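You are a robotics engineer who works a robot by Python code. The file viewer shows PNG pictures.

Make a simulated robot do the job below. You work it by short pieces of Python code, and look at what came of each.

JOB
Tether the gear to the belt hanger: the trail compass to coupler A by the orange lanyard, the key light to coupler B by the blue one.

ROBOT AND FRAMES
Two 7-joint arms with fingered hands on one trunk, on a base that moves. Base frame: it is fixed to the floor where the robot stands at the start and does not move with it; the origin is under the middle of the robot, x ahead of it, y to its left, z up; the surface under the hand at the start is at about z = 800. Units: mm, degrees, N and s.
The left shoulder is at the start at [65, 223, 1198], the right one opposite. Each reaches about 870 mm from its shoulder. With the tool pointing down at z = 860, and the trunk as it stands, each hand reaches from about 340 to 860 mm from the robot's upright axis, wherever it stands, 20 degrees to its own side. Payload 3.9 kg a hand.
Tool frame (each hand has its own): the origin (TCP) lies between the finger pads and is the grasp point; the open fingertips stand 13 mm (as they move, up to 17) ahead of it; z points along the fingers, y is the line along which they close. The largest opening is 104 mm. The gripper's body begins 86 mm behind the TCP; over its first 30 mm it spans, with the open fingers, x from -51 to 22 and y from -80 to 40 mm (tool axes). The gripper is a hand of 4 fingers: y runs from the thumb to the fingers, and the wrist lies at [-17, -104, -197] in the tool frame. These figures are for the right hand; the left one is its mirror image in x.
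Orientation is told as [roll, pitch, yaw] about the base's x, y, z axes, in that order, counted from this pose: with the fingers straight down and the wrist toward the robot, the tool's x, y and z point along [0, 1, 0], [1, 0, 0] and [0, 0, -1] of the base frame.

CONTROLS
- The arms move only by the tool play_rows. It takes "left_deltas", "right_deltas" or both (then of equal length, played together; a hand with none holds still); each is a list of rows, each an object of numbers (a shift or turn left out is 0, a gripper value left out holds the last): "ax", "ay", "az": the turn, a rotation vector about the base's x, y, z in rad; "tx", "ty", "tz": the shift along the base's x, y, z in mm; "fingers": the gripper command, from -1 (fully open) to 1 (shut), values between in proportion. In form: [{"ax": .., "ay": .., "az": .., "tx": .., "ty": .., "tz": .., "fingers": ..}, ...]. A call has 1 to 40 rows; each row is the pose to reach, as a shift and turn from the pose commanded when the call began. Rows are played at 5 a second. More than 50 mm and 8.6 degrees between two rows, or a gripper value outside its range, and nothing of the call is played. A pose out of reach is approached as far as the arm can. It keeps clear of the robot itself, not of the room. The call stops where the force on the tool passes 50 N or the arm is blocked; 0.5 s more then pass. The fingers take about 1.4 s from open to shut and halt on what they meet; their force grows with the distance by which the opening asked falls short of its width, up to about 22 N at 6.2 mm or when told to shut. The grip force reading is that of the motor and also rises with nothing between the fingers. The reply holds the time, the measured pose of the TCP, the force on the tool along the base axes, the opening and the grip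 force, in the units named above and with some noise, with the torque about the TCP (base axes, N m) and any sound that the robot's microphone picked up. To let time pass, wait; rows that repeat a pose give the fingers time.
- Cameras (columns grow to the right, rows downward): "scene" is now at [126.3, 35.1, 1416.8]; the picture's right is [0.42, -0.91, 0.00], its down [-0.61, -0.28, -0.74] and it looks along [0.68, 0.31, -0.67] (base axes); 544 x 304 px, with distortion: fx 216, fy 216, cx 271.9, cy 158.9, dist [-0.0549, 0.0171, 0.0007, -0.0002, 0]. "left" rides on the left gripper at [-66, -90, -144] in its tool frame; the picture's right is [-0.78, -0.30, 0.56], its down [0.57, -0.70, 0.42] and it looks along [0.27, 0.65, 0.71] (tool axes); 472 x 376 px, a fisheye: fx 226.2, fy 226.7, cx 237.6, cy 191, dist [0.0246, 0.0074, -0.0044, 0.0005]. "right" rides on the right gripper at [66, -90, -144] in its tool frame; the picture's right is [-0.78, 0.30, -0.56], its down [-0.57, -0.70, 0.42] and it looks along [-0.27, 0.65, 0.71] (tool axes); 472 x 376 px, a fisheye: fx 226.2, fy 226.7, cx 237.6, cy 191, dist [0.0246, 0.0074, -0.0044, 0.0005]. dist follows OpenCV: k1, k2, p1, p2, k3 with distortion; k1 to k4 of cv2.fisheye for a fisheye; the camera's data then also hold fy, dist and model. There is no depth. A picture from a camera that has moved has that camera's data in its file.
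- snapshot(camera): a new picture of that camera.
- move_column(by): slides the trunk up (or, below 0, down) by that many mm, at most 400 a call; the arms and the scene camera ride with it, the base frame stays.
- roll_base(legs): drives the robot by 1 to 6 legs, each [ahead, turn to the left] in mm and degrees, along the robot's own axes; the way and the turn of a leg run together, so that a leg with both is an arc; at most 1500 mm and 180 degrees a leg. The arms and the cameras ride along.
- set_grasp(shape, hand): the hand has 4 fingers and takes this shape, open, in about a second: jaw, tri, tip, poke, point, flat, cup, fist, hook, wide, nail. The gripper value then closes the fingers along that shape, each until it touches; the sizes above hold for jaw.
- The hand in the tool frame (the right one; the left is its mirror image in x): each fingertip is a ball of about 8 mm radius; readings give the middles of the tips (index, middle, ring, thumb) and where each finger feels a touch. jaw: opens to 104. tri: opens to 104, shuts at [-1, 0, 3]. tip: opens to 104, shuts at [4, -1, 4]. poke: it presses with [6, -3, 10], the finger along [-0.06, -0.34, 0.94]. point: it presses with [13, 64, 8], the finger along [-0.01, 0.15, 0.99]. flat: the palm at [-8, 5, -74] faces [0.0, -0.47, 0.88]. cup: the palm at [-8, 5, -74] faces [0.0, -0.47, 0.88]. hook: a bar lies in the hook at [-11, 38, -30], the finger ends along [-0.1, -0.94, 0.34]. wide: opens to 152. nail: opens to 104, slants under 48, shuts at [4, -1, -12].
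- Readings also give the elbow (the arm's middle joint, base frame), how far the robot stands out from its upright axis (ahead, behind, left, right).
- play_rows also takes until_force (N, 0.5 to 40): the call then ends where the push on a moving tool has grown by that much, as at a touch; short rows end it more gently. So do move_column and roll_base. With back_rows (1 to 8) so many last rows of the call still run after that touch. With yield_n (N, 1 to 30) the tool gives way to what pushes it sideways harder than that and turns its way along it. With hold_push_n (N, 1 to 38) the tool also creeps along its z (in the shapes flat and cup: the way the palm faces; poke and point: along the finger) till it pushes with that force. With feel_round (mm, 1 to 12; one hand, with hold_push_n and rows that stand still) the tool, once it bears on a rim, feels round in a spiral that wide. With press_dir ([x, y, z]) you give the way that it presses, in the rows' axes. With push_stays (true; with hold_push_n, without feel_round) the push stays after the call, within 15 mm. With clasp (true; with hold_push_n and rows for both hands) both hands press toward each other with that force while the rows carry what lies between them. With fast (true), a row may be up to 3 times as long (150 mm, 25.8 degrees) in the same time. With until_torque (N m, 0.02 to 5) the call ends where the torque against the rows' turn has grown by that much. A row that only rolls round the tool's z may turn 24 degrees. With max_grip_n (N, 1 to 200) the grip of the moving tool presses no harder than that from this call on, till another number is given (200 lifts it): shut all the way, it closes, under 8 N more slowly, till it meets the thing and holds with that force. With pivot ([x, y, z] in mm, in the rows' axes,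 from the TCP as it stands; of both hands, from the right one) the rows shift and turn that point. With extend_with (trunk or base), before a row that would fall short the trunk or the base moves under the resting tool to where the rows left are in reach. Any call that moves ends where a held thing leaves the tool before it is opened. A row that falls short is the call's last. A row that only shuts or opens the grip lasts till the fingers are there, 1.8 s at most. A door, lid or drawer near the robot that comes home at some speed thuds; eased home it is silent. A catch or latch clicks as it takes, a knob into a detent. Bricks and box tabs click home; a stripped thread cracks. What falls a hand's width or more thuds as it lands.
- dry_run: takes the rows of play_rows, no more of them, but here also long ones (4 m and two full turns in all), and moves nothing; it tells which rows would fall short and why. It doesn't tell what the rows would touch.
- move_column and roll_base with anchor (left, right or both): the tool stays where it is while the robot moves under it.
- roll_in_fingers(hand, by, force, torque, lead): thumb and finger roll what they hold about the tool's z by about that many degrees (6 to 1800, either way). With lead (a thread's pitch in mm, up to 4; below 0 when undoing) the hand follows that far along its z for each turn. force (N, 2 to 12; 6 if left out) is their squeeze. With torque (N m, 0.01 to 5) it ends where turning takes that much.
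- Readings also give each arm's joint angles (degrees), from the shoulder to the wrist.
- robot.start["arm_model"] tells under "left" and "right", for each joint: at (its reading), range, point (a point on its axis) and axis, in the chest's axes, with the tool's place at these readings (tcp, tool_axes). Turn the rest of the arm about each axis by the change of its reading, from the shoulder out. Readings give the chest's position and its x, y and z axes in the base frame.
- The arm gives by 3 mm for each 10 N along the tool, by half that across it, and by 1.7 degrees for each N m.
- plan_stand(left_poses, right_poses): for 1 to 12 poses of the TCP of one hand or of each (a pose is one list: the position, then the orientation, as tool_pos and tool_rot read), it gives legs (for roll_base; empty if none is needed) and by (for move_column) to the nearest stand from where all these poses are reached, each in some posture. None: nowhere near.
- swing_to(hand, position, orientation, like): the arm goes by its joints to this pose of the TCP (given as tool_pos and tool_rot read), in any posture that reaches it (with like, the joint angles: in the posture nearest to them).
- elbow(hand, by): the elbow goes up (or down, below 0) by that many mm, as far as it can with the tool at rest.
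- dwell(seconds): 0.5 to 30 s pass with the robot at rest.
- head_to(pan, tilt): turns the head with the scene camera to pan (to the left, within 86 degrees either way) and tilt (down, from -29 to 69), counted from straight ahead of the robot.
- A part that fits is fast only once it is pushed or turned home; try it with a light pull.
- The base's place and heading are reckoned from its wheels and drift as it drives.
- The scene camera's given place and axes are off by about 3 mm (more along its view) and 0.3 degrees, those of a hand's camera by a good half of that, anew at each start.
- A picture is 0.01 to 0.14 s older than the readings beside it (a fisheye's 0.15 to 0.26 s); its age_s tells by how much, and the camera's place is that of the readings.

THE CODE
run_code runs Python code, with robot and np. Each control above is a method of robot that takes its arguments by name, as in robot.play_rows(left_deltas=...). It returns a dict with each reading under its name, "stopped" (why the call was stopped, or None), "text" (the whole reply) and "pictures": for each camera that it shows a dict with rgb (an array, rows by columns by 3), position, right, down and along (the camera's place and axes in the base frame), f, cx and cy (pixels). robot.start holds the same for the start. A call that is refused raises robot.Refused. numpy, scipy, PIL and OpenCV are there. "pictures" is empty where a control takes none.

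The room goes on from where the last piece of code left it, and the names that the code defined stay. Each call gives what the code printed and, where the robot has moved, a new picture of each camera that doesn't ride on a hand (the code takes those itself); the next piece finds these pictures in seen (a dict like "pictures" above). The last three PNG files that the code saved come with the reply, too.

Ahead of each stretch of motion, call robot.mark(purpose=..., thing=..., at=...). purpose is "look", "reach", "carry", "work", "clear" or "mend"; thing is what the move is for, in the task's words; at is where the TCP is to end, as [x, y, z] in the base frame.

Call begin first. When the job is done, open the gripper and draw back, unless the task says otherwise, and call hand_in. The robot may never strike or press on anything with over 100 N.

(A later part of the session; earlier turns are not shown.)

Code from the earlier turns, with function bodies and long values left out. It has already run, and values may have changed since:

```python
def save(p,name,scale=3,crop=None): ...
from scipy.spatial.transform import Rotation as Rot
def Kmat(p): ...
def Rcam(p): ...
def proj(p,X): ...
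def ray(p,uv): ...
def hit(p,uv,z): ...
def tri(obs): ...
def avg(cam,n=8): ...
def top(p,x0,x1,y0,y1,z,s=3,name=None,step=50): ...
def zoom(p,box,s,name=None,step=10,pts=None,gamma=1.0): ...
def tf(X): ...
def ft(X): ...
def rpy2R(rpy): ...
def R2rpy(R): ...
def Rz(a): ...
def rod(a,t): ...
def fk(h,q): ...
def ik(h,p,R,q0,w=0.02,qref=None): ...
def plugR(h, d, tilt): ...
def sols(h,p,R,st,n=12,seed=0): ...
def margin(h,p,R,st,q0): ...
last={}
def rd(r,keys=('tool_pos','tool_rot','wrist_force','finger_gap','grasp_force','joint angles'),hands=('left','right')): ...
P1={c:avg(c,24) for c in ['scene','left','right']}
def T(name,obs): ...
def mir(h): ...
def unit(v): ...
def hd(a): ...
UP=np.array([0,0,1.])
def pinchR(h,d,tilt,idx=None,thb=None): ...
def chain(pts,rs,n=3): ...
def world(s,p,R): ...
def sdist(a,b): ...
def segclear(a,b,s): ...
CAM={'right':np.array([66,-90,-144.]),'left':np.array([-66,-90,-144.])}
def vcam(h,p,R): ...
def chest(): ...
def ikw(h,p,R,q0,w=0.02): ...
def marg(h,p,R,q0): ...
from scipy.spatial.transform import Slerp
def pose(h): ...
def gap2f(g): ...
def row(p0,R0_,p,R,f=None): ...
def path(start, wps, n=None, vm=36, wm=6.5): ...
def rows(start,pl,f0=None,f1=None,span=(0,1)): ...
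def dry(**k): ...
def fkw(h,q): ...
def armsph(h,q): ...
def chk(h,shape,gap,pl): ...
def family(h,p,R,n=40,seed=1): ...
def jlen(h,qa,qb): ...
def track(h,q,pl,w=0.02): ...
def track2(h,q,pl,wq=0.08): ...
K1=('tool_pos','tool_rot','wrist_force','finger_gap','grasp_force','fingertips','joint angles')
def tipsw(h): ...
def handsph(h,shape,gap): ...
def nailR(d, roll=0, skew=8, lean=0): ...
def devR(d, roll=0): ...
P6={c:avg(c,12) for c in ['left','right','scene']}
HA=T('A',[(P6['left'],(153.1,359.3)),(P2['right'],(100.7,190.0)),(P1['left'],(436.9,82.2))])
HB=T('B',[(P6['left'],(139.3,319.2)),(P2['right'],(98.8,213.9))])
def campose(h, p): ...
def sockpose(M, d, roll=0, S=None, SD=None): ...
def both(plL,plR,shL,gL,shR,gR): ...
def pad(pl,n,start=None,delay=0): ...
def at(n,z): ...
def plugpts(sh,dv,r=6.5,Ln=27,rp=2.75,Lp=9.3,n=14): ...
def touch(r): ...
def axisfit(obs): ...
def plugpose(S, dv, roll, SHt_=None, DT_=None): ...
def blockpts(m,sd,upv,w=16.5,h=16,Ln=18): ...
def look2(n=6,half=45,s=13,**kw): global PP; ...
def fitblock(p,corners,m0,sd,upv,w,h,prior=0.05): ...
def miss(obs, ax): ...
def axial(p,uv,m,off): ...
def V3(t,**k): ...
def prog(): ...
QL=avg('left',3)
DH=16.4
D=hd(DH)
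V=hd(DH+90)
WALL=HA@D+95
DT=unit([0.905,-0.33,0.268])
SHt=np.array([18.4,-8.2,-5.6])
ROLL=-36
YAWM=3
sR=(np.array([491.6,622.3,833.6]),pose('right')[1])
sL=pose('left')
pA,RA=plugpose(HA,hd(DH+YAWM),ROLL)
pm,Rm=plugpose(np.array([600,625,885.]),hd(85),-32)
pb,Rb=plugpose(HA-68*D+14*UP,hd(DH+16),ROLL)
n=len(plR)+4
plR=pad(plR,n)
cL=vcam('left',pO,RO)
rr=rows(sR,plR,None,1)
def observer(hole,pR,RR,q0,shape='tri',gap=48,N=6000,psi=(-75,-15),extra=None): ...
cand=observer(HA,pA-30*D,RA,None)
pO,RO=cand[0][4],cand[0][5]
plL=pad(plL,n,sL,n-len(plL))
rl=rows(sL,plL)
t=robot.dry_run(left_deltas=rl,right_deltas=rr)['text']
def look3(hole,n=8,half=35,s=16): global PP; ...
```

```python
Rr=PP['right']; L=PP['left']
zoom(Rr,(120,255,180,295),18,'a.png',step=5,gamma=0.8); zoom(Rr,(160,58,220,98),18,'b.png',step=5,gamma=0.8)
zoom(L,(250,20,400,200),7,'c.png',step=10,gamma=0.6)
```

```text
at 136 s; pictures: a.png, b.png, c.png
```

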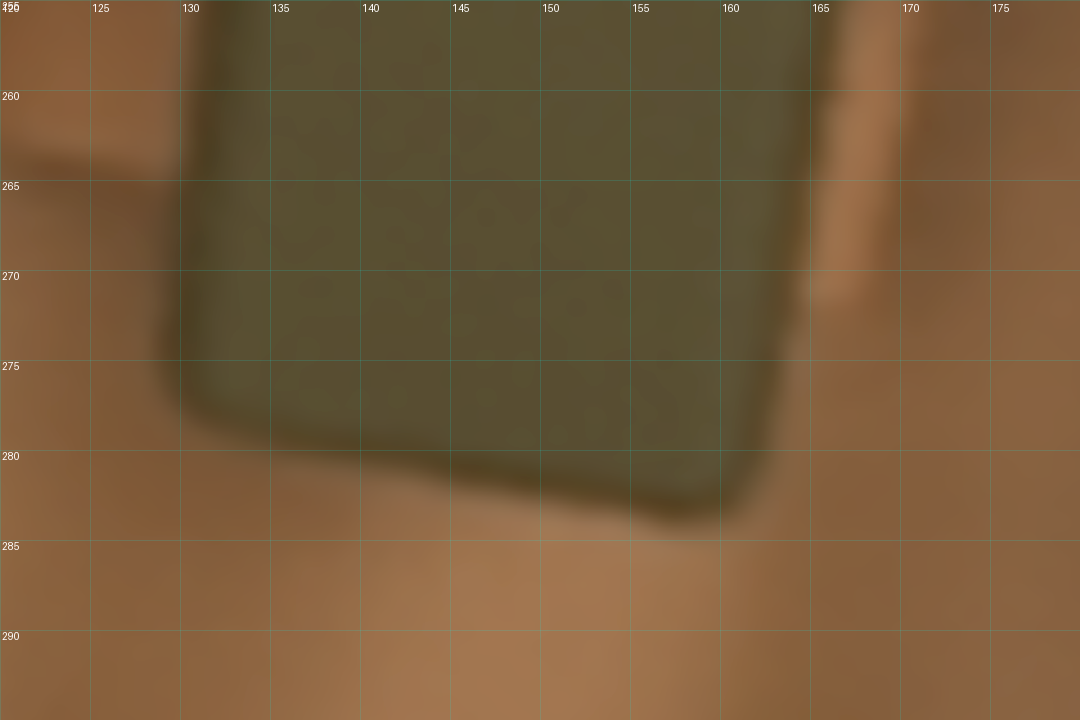

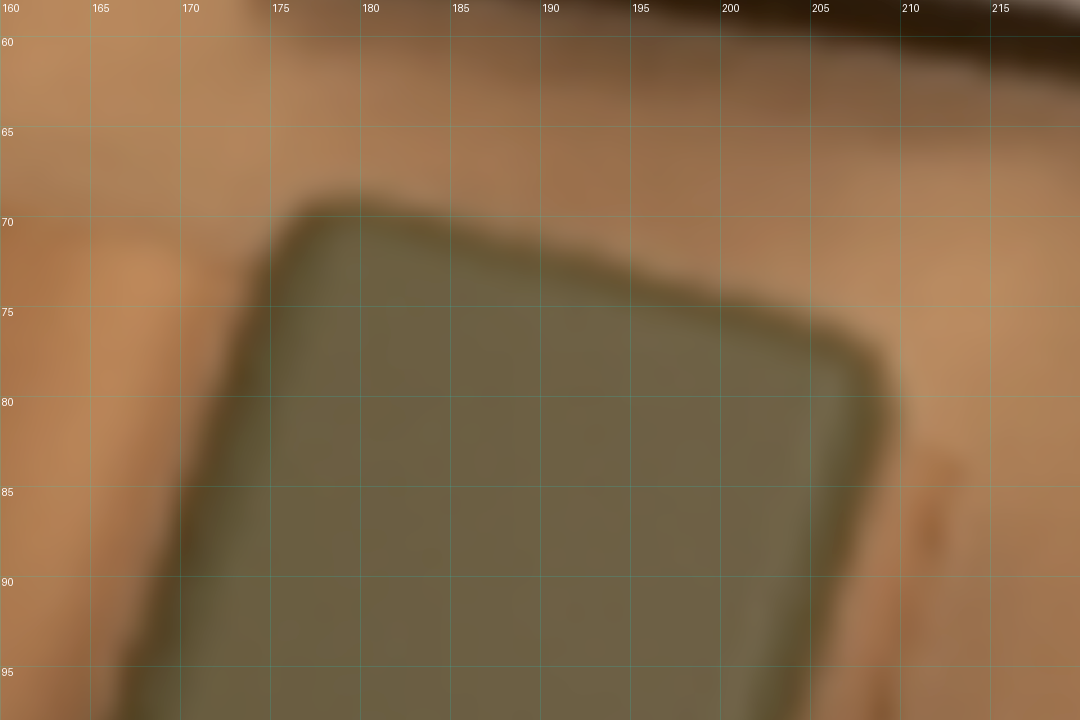

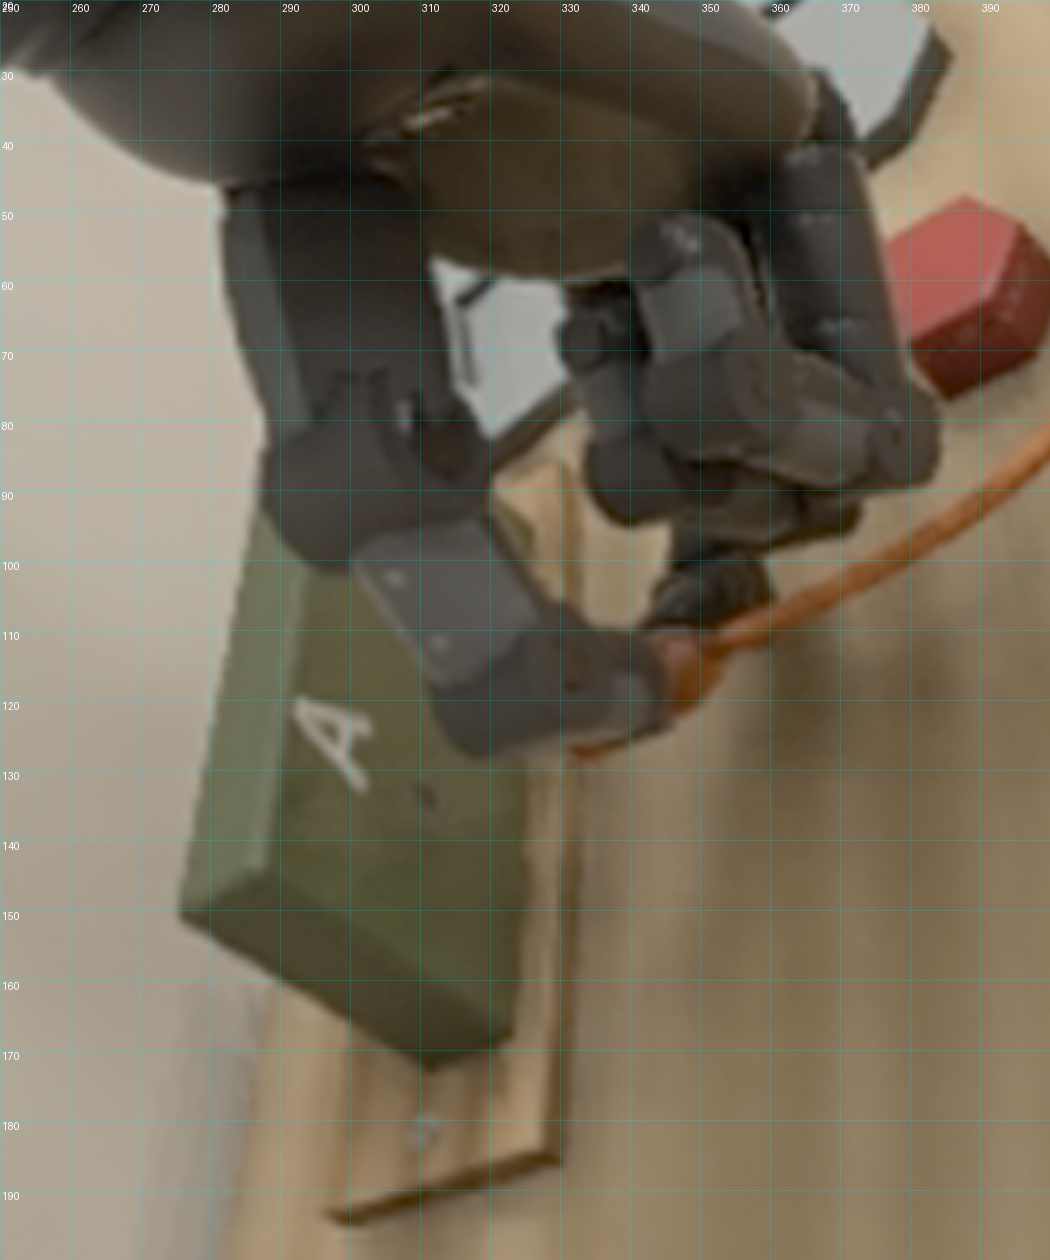

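```python
HF=np.array([D,V,UP]).T
def hf(X,o=None): return (np.array(X)-(HA if o is None else o))@HF
def hitface(p,uv,o=None,off=0):
    o=HA if o is None else o; v=ray(p,uv); return p['position']+v*(((o-p['position'])@D+off)/(v@D))
print('left cam on face: hole',hf(hitface(L,(310.7,133.7))),'top-left',hf(hitface(L,(287.5,143.8))),'bottom-left',hf(hitface(L,(323.3,167.5))),'top edge',hf(hitface(L,(293,103))))
print('QL: hole A,B, corners',[hf(hitface(QL,uv)) for uv in [(387.3,64.6),(425.3,54.6),(359,52),(444.5,29.5),(368,84),(445.3,64.5)]])
for zt_ in (864,866,868):
    pts=[hf(hit(Rr,uv,zt_)) for uv in [(156,284.3),(135,279.8),(205,75.3),(182,68.9),(164,272),(208.8,85),(129.2,272),(173,75)]]
    print(zt_,np.round(pts,1).tolist(),'hole lateral',round((pts[0][1]+pts[2][1])/2+30,2),'width',pts[0][1]-pts[2][1])
print('cam',hf(Rr['position']))
for uv in [(202,228.0),(214.6,230.2),(236,232.7),(250,234.6)]: print(uv,hf(hit(Rr,uv,834.2)))
p_,R_=campose('right',Rr); print('model',hf(p_+R_@SHt),hf(p_+R_@(SHt+10*DT)))
```

```text
left cam on face: hole [0.  1.6 0.1] top-left [ 0.  35.  30.8] bottom-left [ -0.   35.3 -24.8] top edge [ -0.  -25.4  31.7]
QL: hole A,B, corners [array([-0. ,  2.2, -0.6]), array([  0. , -57.1,  -0.6]), array([ 0. , 36.6, 31.7]), array([  0. , -89.9,  31.7]), array([  0. ,  36.1, -24.1]), array([  0. , -90.7, -25.7])]
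864 [[5.6, 35.8, 29.3], [19.2, 35.5, 29.3], [5.5, -95.3, 29.3], [19.8, -95.4, 29.3], [1.9, 26.0, 29.3], [1.6, -89.9, 29.3], [23.4, 30.9, 29.3], [23.7, -90.1, 29.3]] hole lateral 0.23 width 131.09235286262498
866 [[5.6, 34.6, 31.3], [19.0, 34.4, 31.3], [5.5, -94.5, 31.3], [19.6, -94.5, 31.3], [1.9, 25.0, 31.3], [1.6, -89.1, 31.3], [23.1, 29.8, 31.3], [23.4, -89.4, 31.3]] hole lateral 0.09 width 129.0801908846874
868 [[5.6, 33.5, 33.3], [18.8, 33.2, 33.3], [5.5, -93.6, 33.3], [19.3, -93.7, 33.3], [2.0, 24.0, 33.3], [1.7, -88.4, 33.3], [22.9, 28.7, 33.3], [23.2, -88.6, 33.3]] hole lateral -0.06 width 127.06802890675004
cam [  5.1 -39.2 159.6]
(202, 228.0) [-20.2   0.8  -0.5]
(214.6, 230.2) [-29.7   0.6  -0.5]
(236, 232.7) [-46.3  -0.5  -0.5]
(250, 234.6) [-57.7  -0.9  -0.5]
model [-30.   -0.1   0.4] [-20.    0.4   0.4]
at 136 s; pictures: none, as the robot has not moved
```

```python
ax=D; e1=V; e2=UP; c=0.9*UP-0.8*V
pr0=campose('right',PP['right'])[0]; plft0=pose('left')[0]
robot.mark(purpose='work',thing='orange lanyard plug into coupler A',at=(pr0+32*D).round().tolist())
rr=[V3(c*min(1,s/8)+s*D) for s in (4,10,15,18.5,21,23,25,27,29)]
print(robot.dry_run(right_deltas=rr+[V3(c+42*D)])['text'][:120])
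r=robot.play_rows(right_deltas=rr,until_force=4); rd(r,K1,('right',)); touch(r); prog()
look3(HA,5)
```

```text
every row is in reach
right fingertips at the last pose, as now bent (base frame): [[718.0, 526.0, 830.0], [697.0, 507.0
stopped: stopped in row 9 (right hand): the force on the tool changed by as much as was asked; the commanded pose now lies on the row's line, as far along as the tool got t 138.8
  right {'tool_pos': [694.7, 535.5, 825.7], 'tool_rot': [0.1, 38.8, -95.9], 'wrist_force': [-0.4, -0.5, 0.4], 'finger_gap': 5.0, 'grasp_force': 10.2, 'fingertips': [[8.4, 8.2, -11.2], [-10.7, -2.4, -56.7], [-30.1, -4.6, -64.5], [0.0, -13.5, -13.1]], 'joint angles': [33.3, 2.1, -22.3, 79.6, 16.7, -105.4, 170.7]}
  > right joints allow a turn about the tool's z of: [20.0, -160.0]
  > stopped in row 9 (right hand): the force on the tool changed by as much as was asked; the commanded pose now lies on the row's line, as far along as the tool got
['right_touch: [[6.3, 2.8, -11.1], -, -, [1.9, -8.0, -11.9]]']
advance R 24.9 L 0.1 lat -0.6 0.2 force [np.float64(-0.5), np.float64(-0.4), np.float64(0.4)]
at 139 s; pictures: scene, a.png, b.png, c.png
```

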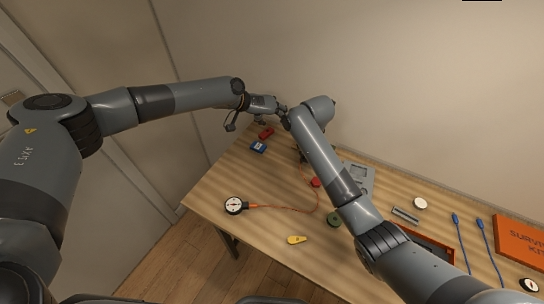

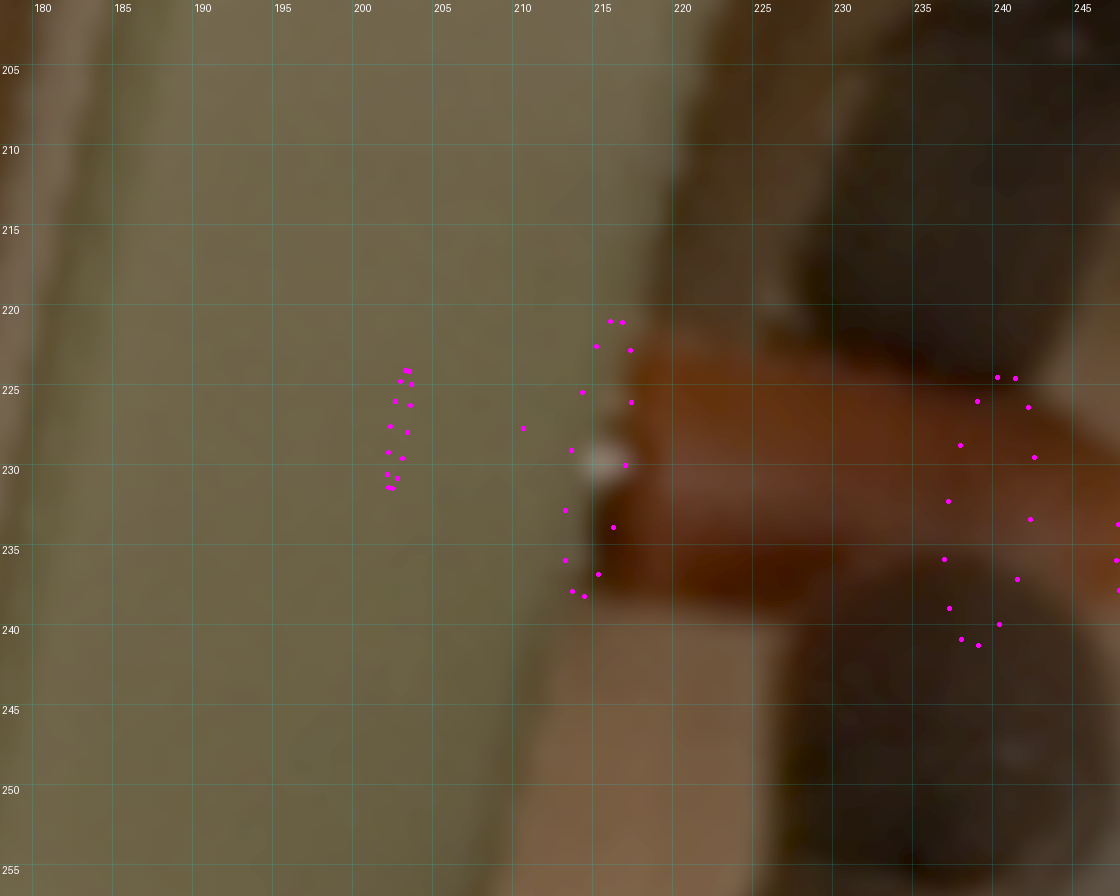

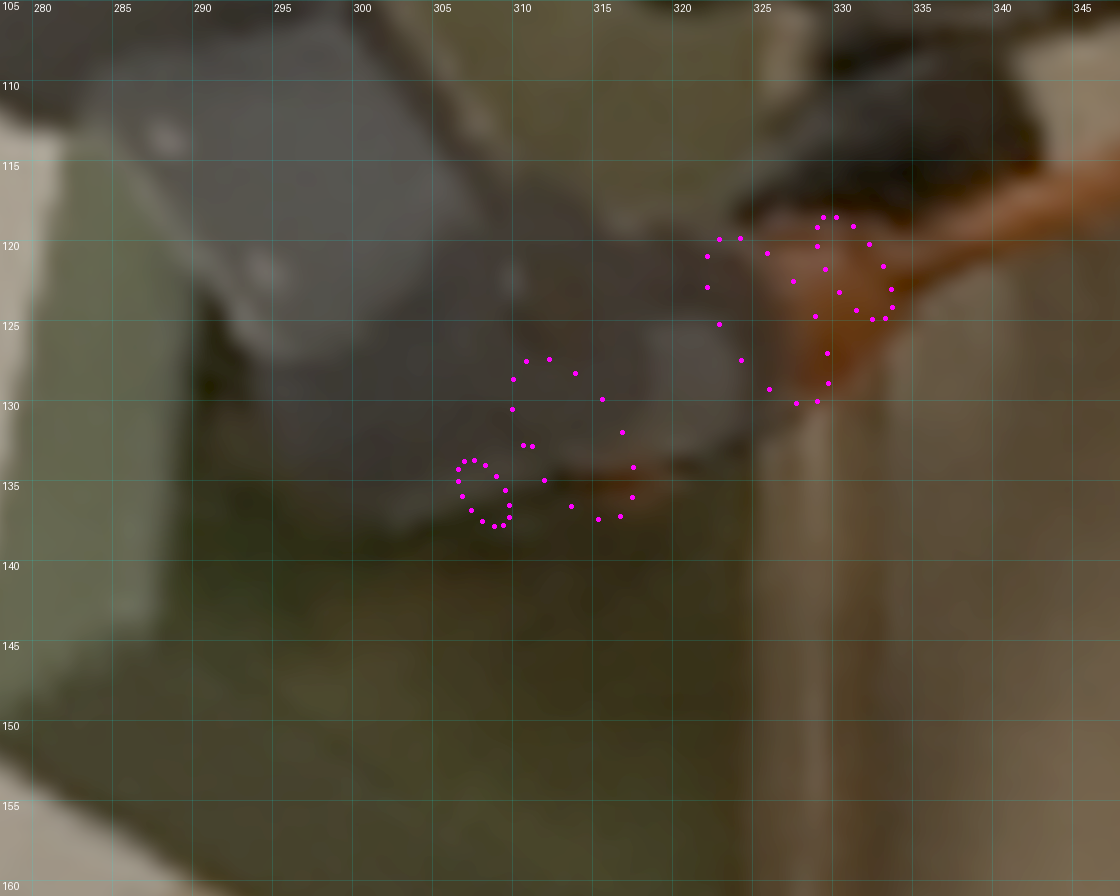

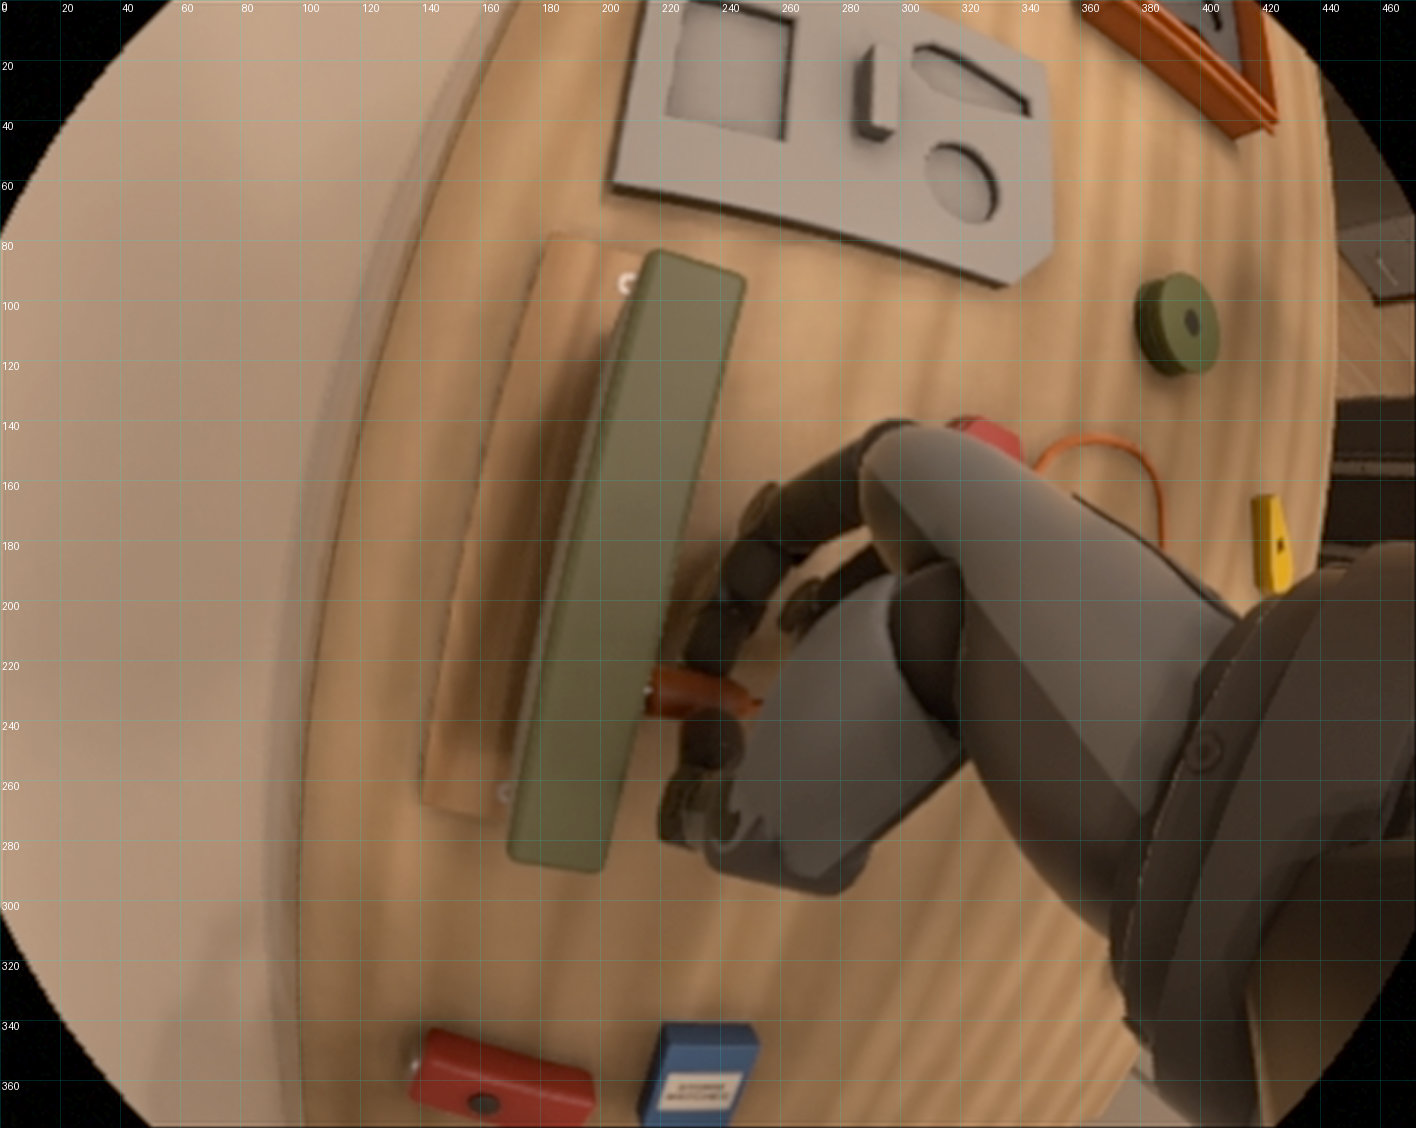

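```python
Rr=PP['right']
def gapA(Rr,edge,sh):
    f=hf(hit(Rr,edge,HA[2]+29.5)); s=hf(hit(Rr,sh,HA[2])); print('face',f,'shoulder',s,'gap',round(f[0]-s[0],1)); return f[0]-s[0]
g=gapA(Rr,(212.3,245),(216.3,230.4))
if g<9:
    ss=(0,1.5,3,5,7,9,11,13,15,17)
    r=robot.play_rows(right_deltas=[V3(s*D,fingers=1) for s in ss],max_grip_n=18,until_force=15); rd(r,K1,('right',)); touch(r); prog(); print(r['right_moment'])
    look3(HA,4)
```

```text
face [ 2.4  3.3 29.5] shoulder [-4.5  1.1  0. ] gap 6.9
stopped: None t 141.2
  right {'tool_pos': [704.3, 539.2, 825.9], 'tool_rot': [-0.1, 38.7, -96.0], 'wrist_force': [-14.8, -4.8, -1.5], 'finger_gap': 5.0, 'grasp_force': 17.9, 'fingertips': [[7.9, 8.2, -11.8], [-10.7, -2.4, -56.7], [-30.1, -4.6, -64.5], [-2.0, -12.1, -13.4]], 'joint angles': [35.2, 2.4, -21.4, 76.7, 17.5, -104.5, 169.7]}
  > right joints allow a turn about the tool's z of: [20.0, -150.0]
  > heard: snap
['right_touch: [[6.1, 3.8, -10.1], -, -, [-0.9, -6.6, -11.6]]']
advance R 35.2 L -0.6 lat 0.3 0.4 force [np.float64(-15.6), np.float64(-0.4), np.float64(-1.5)]
[0.08, -0.07, -0.17]
at 141 s; pictures: scene, a.png, b.png, c.png
```

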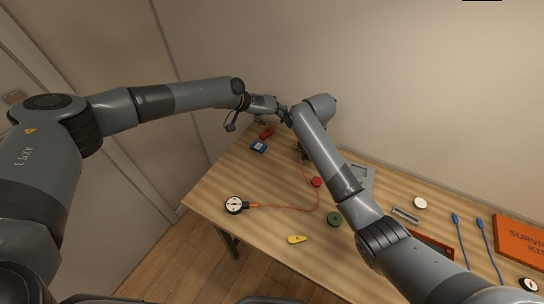

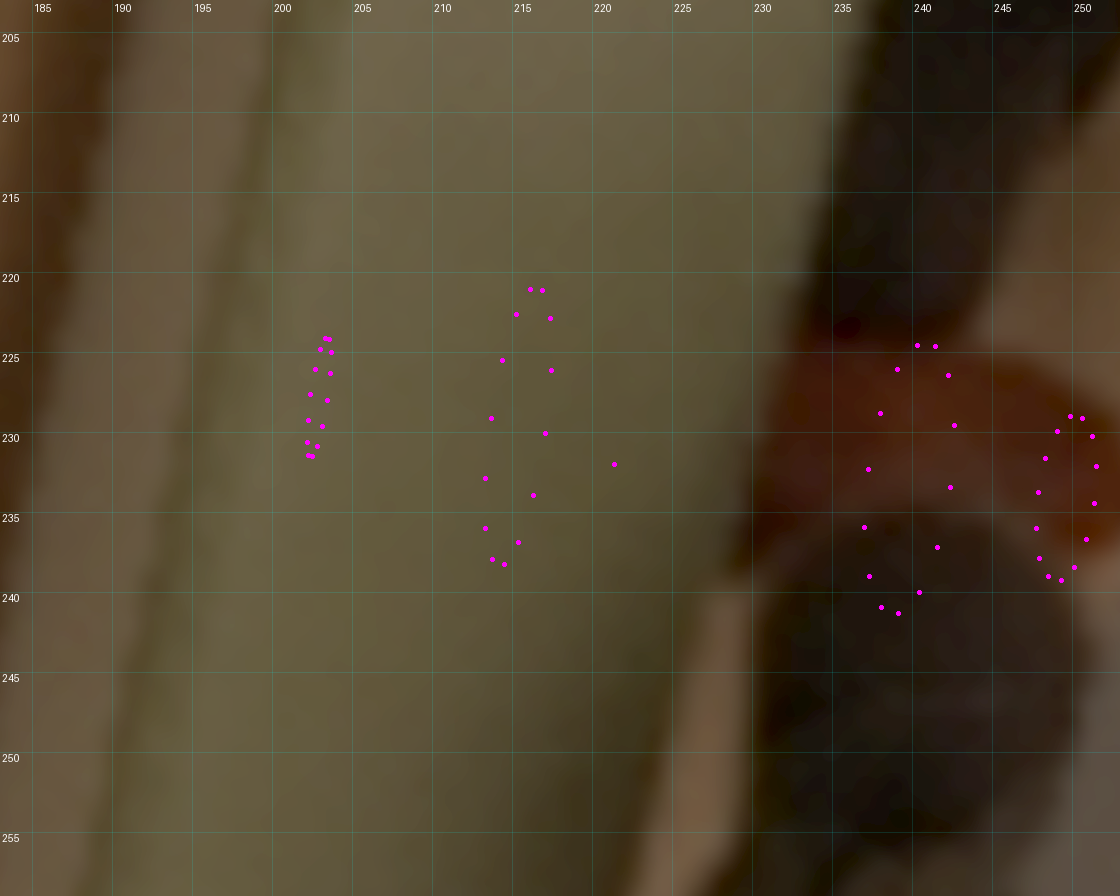

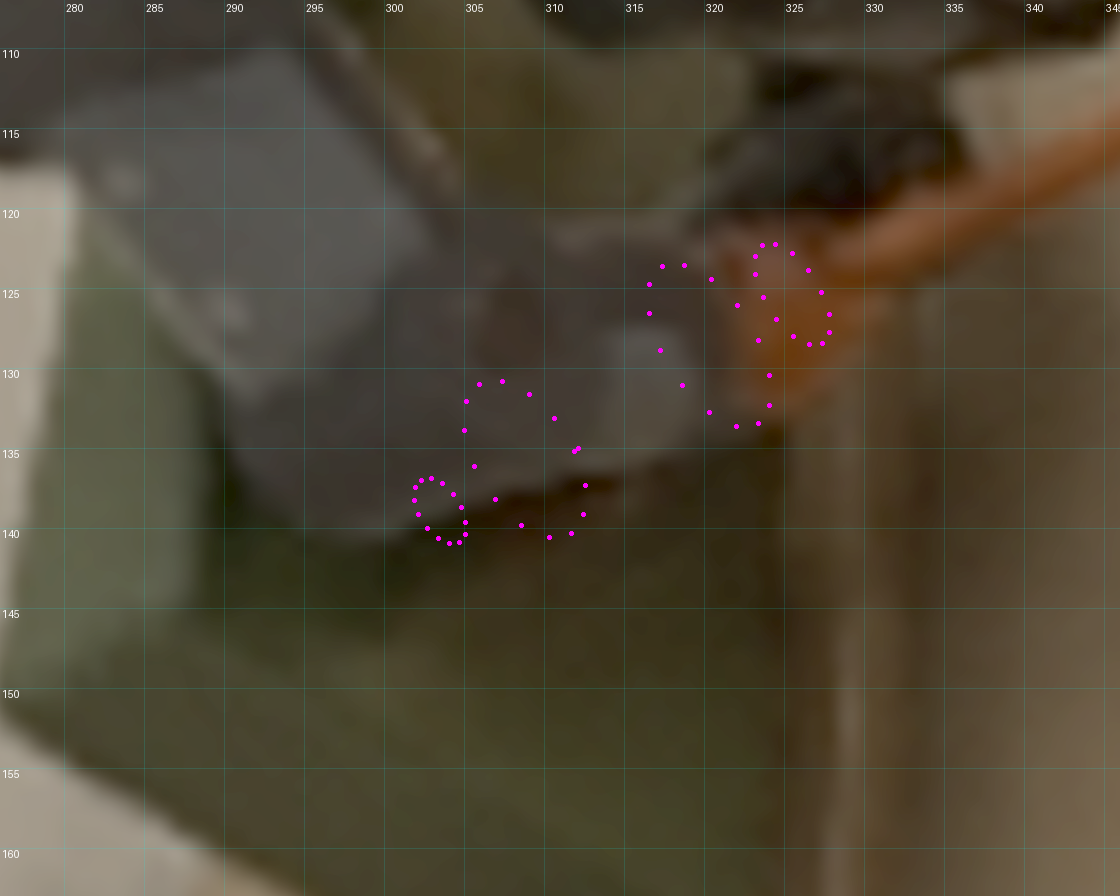

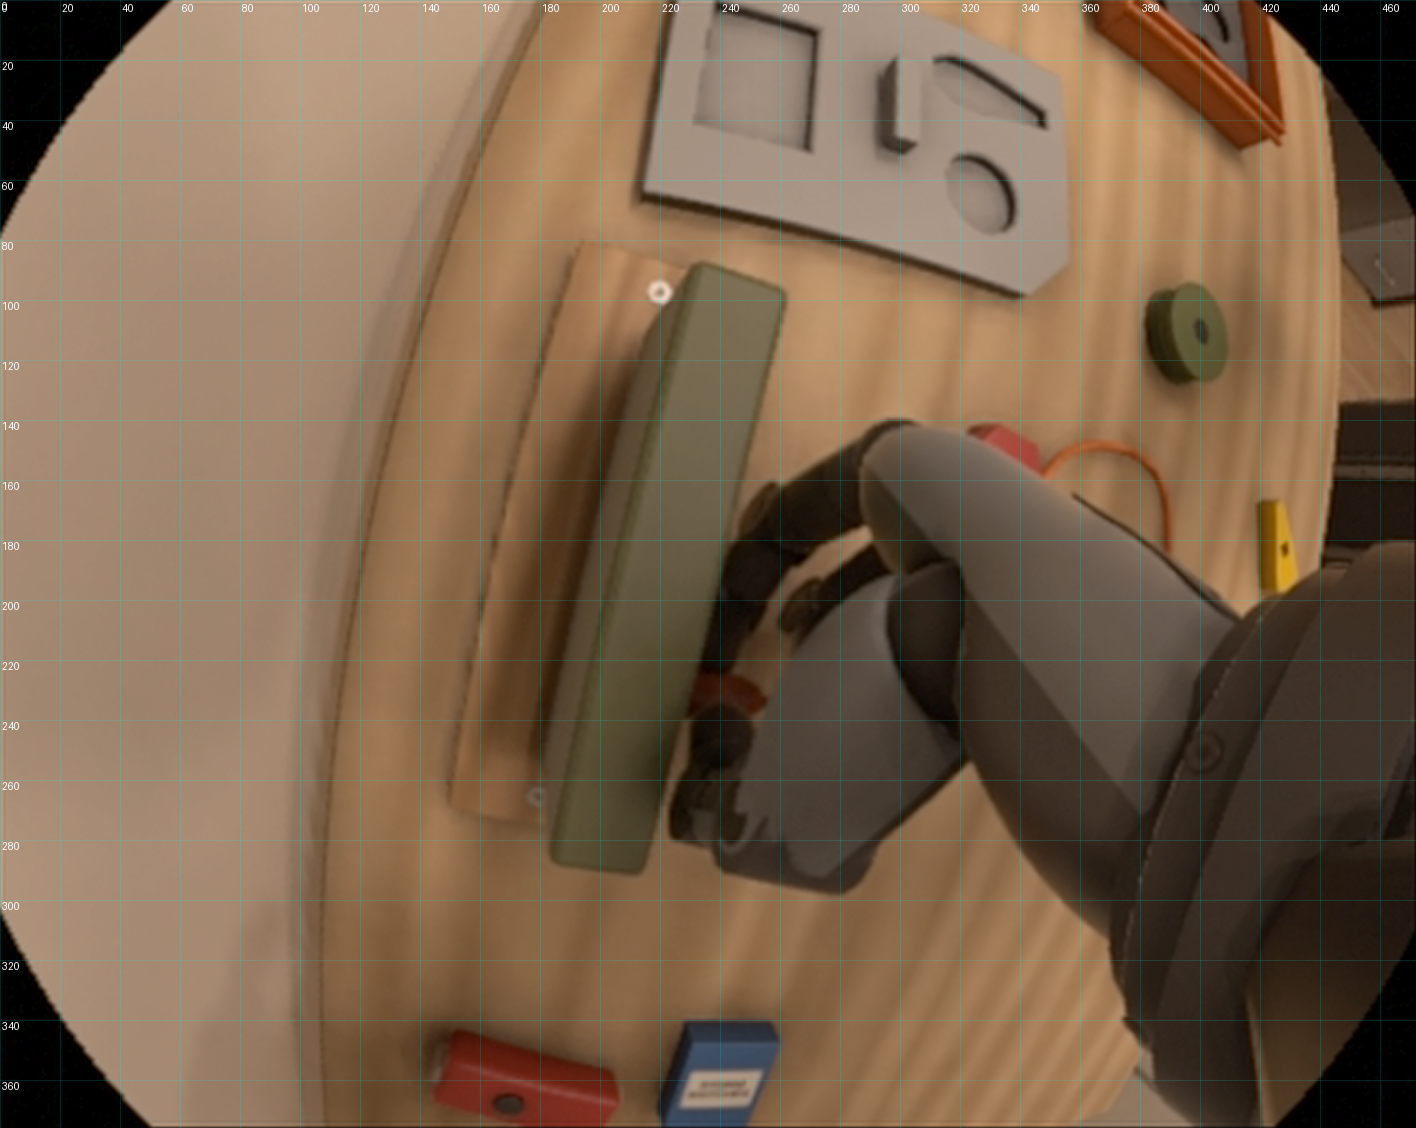

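```python
r=robot.play_rows(right_deltas=[V3(-s*D) for s in (3,6.5,9.5,11.5,12.7,12.7,12.7)]); rd(r,K1,('right',)); touch(r); prog()
Q2=avg('right',3); zoom(Q2,(190,200,260,256),16,'a.png',step=5,gamma=0.6)
```

```text
stopped: None t 142.9
  right {'tool_pos': [702.0, 537.5, 825.5], 'tool_rot': [0.2, 38.8, -95.8], 'wrist_force': [5.1, 3.0, 0.6], 'finger_gap': 5.0, 'grasp_force': 17.5, 'fingertips': [[7.8, 7.4, -12.5], [-11.1, -2.1, -57.8], [-30.1, -4.6, -64.5], [1.0, -14.0, -13.3]], 'joint angles': [34.0, 2.1, -21.7, 78.6, 16.6, -105.1, 170.0]}
  > right joints allow a turn about the tool's z of: [20.0, -160.0]
['left_mean force: [0.04, 0.22, -0.12]', 'right_mean force: [3.98, 2.63, 0.65]', 'right_touch: [[5.1, 3.2, -9.9], -, -, [2.6, -9.0, -11.8]]']
advance R 32.5 L 0.7 lat -0.7 -0.0 force [np.float64(5.7), np.float64(1.4), np.float64(0.6)]
at 143 s; pictures: scene, a.png
```

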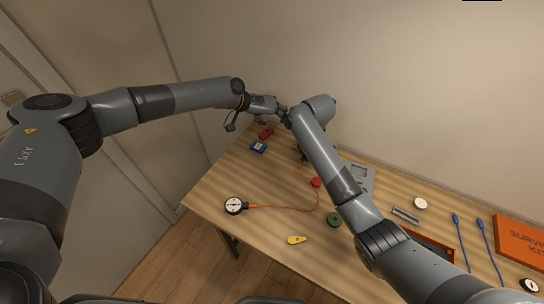

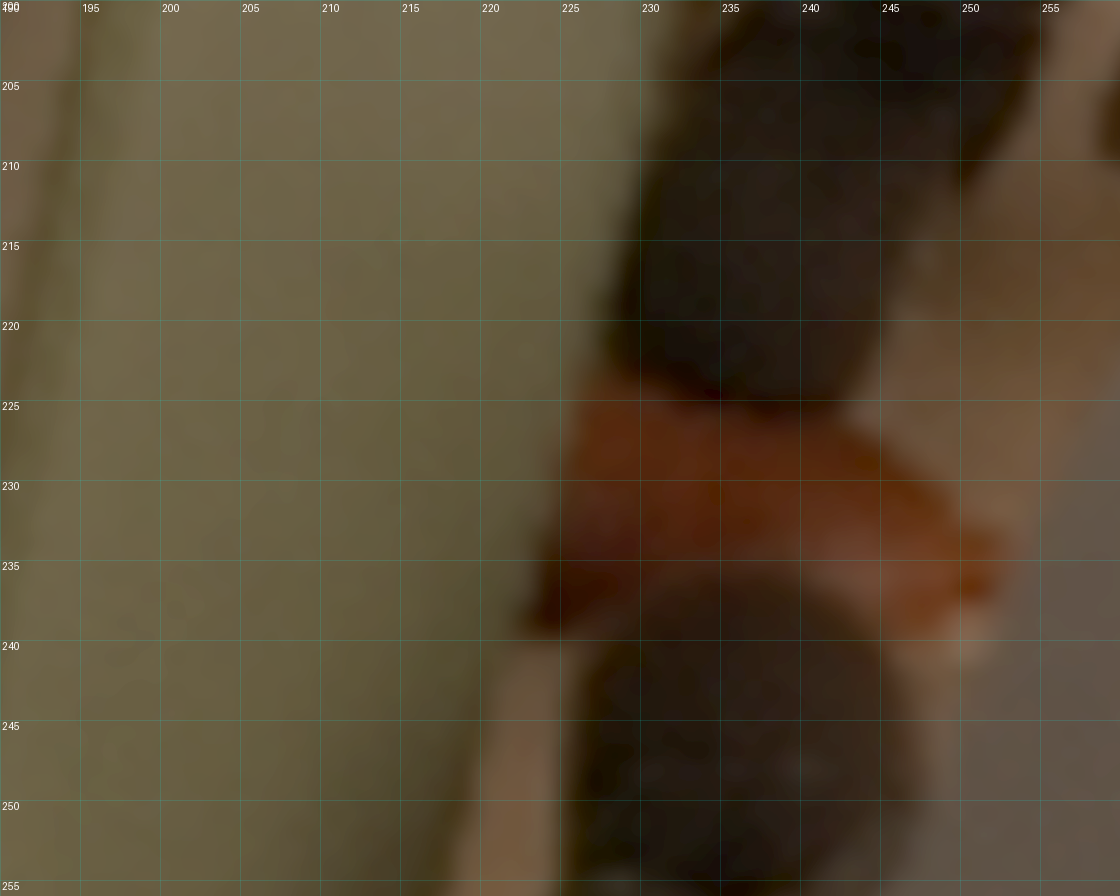

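```python
sR=(pose('right')[0]-2.5*D,pose('right')[1]); zt=sR[1][:,2]
Rb=nailR(29,-12,18,8); pb=np.array([660,400,930.])
plR=[sR,sR,(sR[0]-1.5*D,sR[1])]+path((sR[0]-1.5*D,sR[1]),[(sR[0]-22*zt-8*D,sR[1]),(sR[0]-50*zt-25*D+12*UP,Slerp([0,1],Rot.from_matrix([sR[1],Rb]))(0.2).as_matrix()),(pb,Rb)],vm=22)
fR=[gap2f(16),gap2f(26)]+[gap2f(28)]*40
rr=[row(*sR,p,R,f) for (p,R),f in zip(plR,fR)]; chk('right','nail',28,plR)
t=robot.dry_run(right_deltas=rr)['text']; print(t[:200])
if 'every row' in t:
    robot.mark(purpose='clear',thing='orange lanyard',at=pb.round().tolist())
    r=robot.play_rows(right_deltas=rr); rd(r,K1,('right',))
    P13={c:avg(c,6) for c in ['left','right','scene']}
    zoom(P13['left'],(270,80,400,190),10,'a.png',step=10,gamma=0.6)
    zoom(P13['right'],(0,0,472,376),3,'b.png',step=20,gamma=0.7)
    zoom(P6['left'],(280,0,460,180),6,'c.png',step=10,gamma=0.5)
```

```text
right lowest [813, 813, 813, 818, 827, 844, 860, 874, 888, 900, 911, 921, 926, 929] 
  wall gap [36, 36, 38, 41, 47, 57, 67, 73, 78, 84, 91, 98, 102, 105]
right hand would fall short: row 7, 8, 9, 10, 11, 12, 13, 14 (row 7: joint 6, 7 at its end (1 is at the shoulder); short by 11.0 mm and 1.0 degrees; another posture of the arm reaches the last pose; w
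at 143 s; pictures: scene
```

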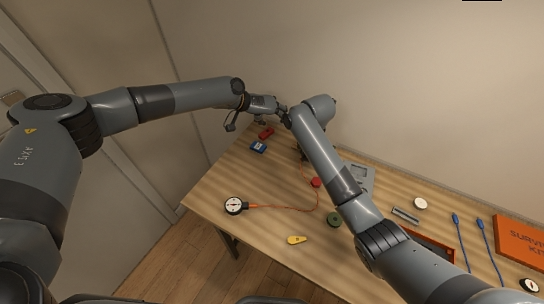

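```python
S=P1['scene']
B1=hit(S,(455.5,218.5),807); B2=hit(S,(481,223.5),807); print(B1,B2)
KL=np.array([678,703,816.])
Rk=rpy2R([0,0,-90])
def ev(st):
    out=[]
    pB,RB=plugpose(HB,hd(DH+3),-36)
    for k,h,p,R,q0 in [('b1','right',B1*[1,1,0]+797*UP,nailR(29,0.8,18,0),[40,20,-40,90,30,-90,150]),('b2','right',B2*[1,1,0]+797*UP,nailR(29,0.8,18,14),[40,20,-40,90,30,-90,150]),('B','right',pB,RB,[40,20,-40,90,30,-90,150]),('key','left',KL,Rk,[73,47,-82,60,126,-50,-69])]:
        q,e,m=margin(h,p,R,st,np.array(q0,float)); print('   ',k,q,round(e,1),round(m))
for st in [(251,206,14,1197),(235,195,5,1197),(251,206,0,1197),(235,195,5,1150),(192,174,0,1120)]:
    print(st); ev(st)
zoom(P6['left'],(280,0,460,180),6,'c.png',step=10,gamma=0.5)
zoom(PP['right'],(400,90,472,200),9,'b.png',step=10,gamma=0.5)
```

```text
[841.5  56.3 807. ] [880.   -3.4 807. ]
(251, 206, 14, 1197)
    b1 [ 62.9  56.4 -91.  100.9  58.3 -96.  158. ] 0.1 14
    b2 [ 12.6   2.9  -0.7  88.8 -31.5 -91.9  97.8] 0.0 23
    B [  37.6  -10.6  -43.5   75.    20.5 -103.4  168.2] 0.1 4
    key [  42.    63.9  -47.6   68.7  114.4  -84.  -100.5] 0.0 31
(235, 195, 5, 1197)
    b1 [ 71.7  39.1 -96.4  86.2  62.1 -93.5 153.1] 0.0 19
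    b2 [ 23.3   3.3 -12.5  76.2 -26.4 -91.7 104. ] 0.0 23
    B [ 56.5 -13.5 -57.3  58.8  41.8 -91.9 172. ] 0.1 0
    key [  28.6   71.2  -35.2   69.   115.4  -84.9 -102.5] 0.0 30
(251, 206, 0, 1197)
    b1 [ 73.1  34.6 -97.4  85.6  61.5 -93.5 152.4] 0.0 20
    b2 [ 24.3   3.4 -18.6  76.  -23.8 -92.  105.1] 0.0 23
    B [ 56.7 -16.7 -60.8  59.1  42.6 -91.7 172. ] 0.1 0
    key [  11.2   78.5  -23.2   78.3  118.8  -81.1 -101.7] 0.0 34
(235, 195, 5, 1150)
    b1 [  82.2   42.6 -102.7   92.4   71.2  -92.1  154.8] 0.0 17
    b2 [ 48.   48.8 -64.7  94.7  34.3 -96.5 143.2] 0.0 19
    B [ 57.  -14.  -51.6  63.6  39.2 -99.3 172. ] 0.1 0
    key [ 29.3  76.7 -34.1  74.1 119.1 -86.6 -99.1] 0.0 28
(192, 174, 0, 1120)
    b1 [  89.8   26.9 -105.9   73.1   79.3  -89.6  145.1] 0.0 25
    b2 [ 65.1  38.1 -75.9  79.4  44.1 -92.  141.2] 0.0 23
    B [ 96.2 -21.6 -84.3  29.9  97.4 -77.2 164.3] 0.5 1
    key [  35.5   78.4  -37.6   61.7  122.   -91.8 -103. ] 0.0 23
at 143 s; pictures: c.png, b.png
```

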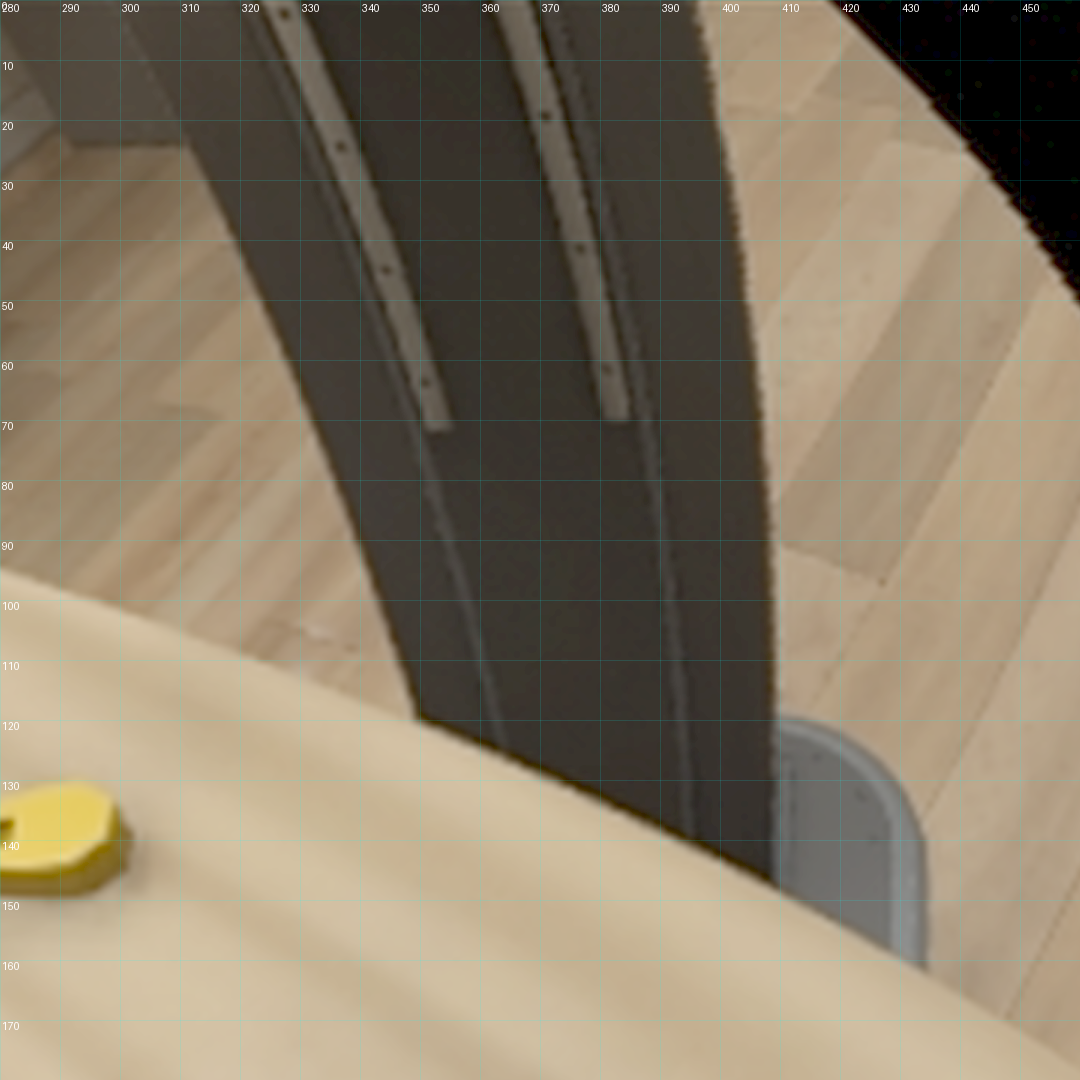

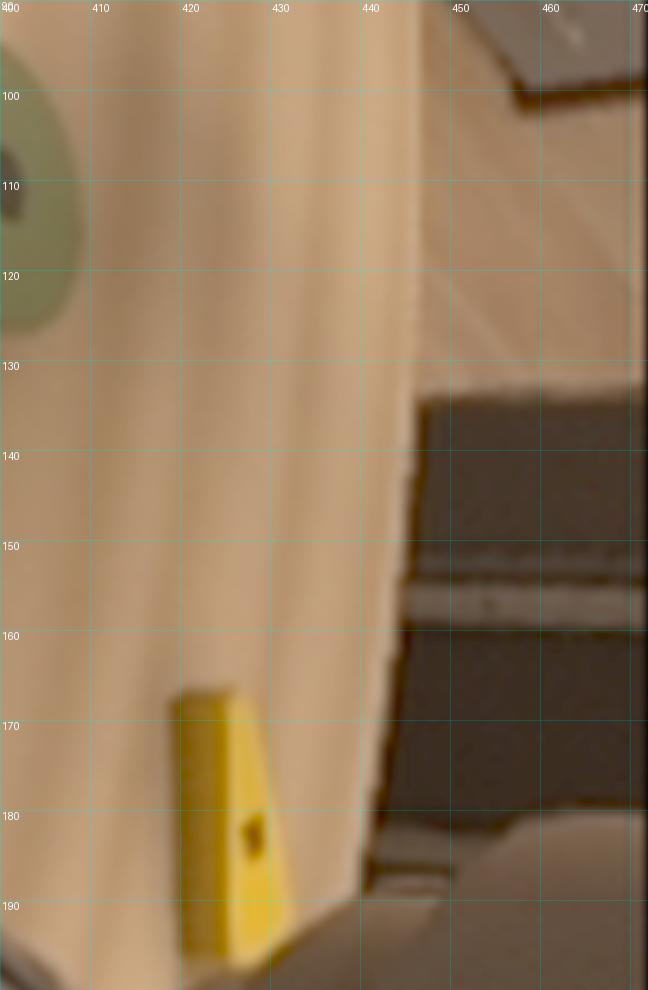

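```python
def az2(obs):
    A=[];b=[]
    for p,uv in obs:
        v=ray(p,uv); n=unit([-v[1],v[0]]); A.append(n); b.append(n@p['position'][:2])
    return np.linalg.solve(np.array(A),np.array(b))
c,A=chest()
for o in ([(P6['left'],(347,50)),(PP['right'],(455,157.3))],[(P6['left'],(335,75)),(PP['right'],(458,133.3))]): print('column, chest axes',A[:2,:2].T@(az2(o)-c[:2]))
def ev2(st):
    pB,RB=plugpose(HB,hd(DH+3),-36)
    for k,h,p,R,q0 in [('b1','right',B1*[1,1,0]+797*UP,nailR(29,0.8,18,0),[75,38,-88,80,-100,70,-20]),('b2','right',B2*[1,1,0]+797*UP,nailR(29,0.8,18,14),[75,38,-88,80,-100,70,-20]),('B','right',pB,RB,[75,38,-88,64,-89,69,-5]),('key','left',KL,Rk,[73,47,-82,60,126,-50,-69]),('join','left',np.array([800,150,890.]),devR(40),[73,20,-82,60,100,-50,-69])]:
        q,e,m=margin(h,p,R,st,np.array(q0,float)); print('   ',k,q,round(e,1),round(m))
for st in [(251,206,14,1197),(235,195,14,1197),(235,195,8,1197),(192,174,5,1197),(192,174,5,1150),(192,174,10,1120)]:
    print(st); ev2(st)
```

```text
column, chest axes [-59.5 -39. ]
column, chest axes [ -83.9 -106.2]
(251, 206, 14, 1197)
    b1 [  79.7   52.6 -105.8   80.2 -107.8   83.8  -37. ] 0.0 31
    b2 [  73.2   65.6  -99.8   86.9 -120.9   72.8  -32.6] 0.0 42
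    B [ 81.6  13.1 -90.7  60.8 -89.6  68.5  -6.6] 0.0 36
    key [  42.    63.9  -47.6   68.7  114.4  -84.  -100.5] 0.0 31
    join [ 66.4  20.6 -74.2  92.   54.4 -52.1  23.8] 0.0 44
(235, 195, 14, 1197)
    b1 [  79.8   49.5 -105.5   75.2 -106.7   83.7  -39.2] 0.0 31
    b2 [  74.    62.5 -100.    82.4 -119.4   72.5  -34.1] 0.0 42
    B [ 81.6  10.1 -90.1  54.2 -88.5  69.1 -10.6] 0.0 33
    key [  46.6   60.3  -50.2   60.2  114.4  -86.1 -103.6] 0.0 29
    join [ 66.8  20.6 -73.3  89.2  57.  -51.4  20.2] 0.0 44
(235, 195, 8, 1197)
    b1 [  81.9   39.8 -106.    68.2 -105.6   83.6  -42.3] 0.0 31
    b2 [  77.2   52.8 -101.4   76.2 -117.8   72.2  -36.5] 0.0 43
    B [ 83.   -0.  -89.9  44.4 -87.3  70.  -16.2] 0.0 23
    key [  35.3   68.2  -41.1   66.6  115.1  -85.2 -102.7] 0.0 30
    join [ 61.7  28.4 -70.   95.7  53.3 -53.6  23.1] 0.0 48
(192, 174, 5, 1197)
    b1 [  81.2   26.  -103.7   47.1 -104.5   83.4  -52.7] 0.0 32
    b2 [  78.4   39.4 -100.8   58.  -113.8   70.5  -44.8] 0.0 44
    B [  89.5  -21.7 -145.     9.7  -21.6   67.6  -38.3] 4.4 1
    key [  44.7   61.9  -45.4   45.6  114.4  -90.3 -110.5] 0.0 25
    join [ 61.2  31.2 -66.5  90.2  58.5 -52.3  15.8] 0.0 54
(192, 174, 5, 1150)
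    b1 [  87.    30.4 -105.5   53.9 -100.8   85.9  -52.2] 0.0 29
    b2 [  83.    43.9 -100.6   64.1 -111.8   74.   -45.5] 0.0 41
    B [  91.5  -15.6 -100.5   15.4  -66.1   73.9  -33.3] 0.5 7
    key [  45.7   68.7  -46.7   53.9  118.7  -91.2 -105.6] 0.0 24
    join [ 67.3  34.8 -67.4  93.7  63.9 -53.9  18.2] 0.0 50
(192, 174, 10, 1120)
    b1 [  89.9   41.4 -107.    64.3  -98.9   87.4  -49.2] 0.0 28
    b2 [  84.3   55.1 -100.2   73.2 -111.4   76.5  -43.9] 0.0 38
    B [ 91.6   0.  -90.5  35.3 -77.2  75.4 -23.1] 0.0 23
    key [  56.5   64.2  -54.7   51.1  120.1  -93.2 -104.3] 0.0 22
    join [ 74.2  28.9 -68.7  89.1  69.3 -54.7  15.8] 0.0 52
at 143 s; pictures: none, as the robot has not moved
```

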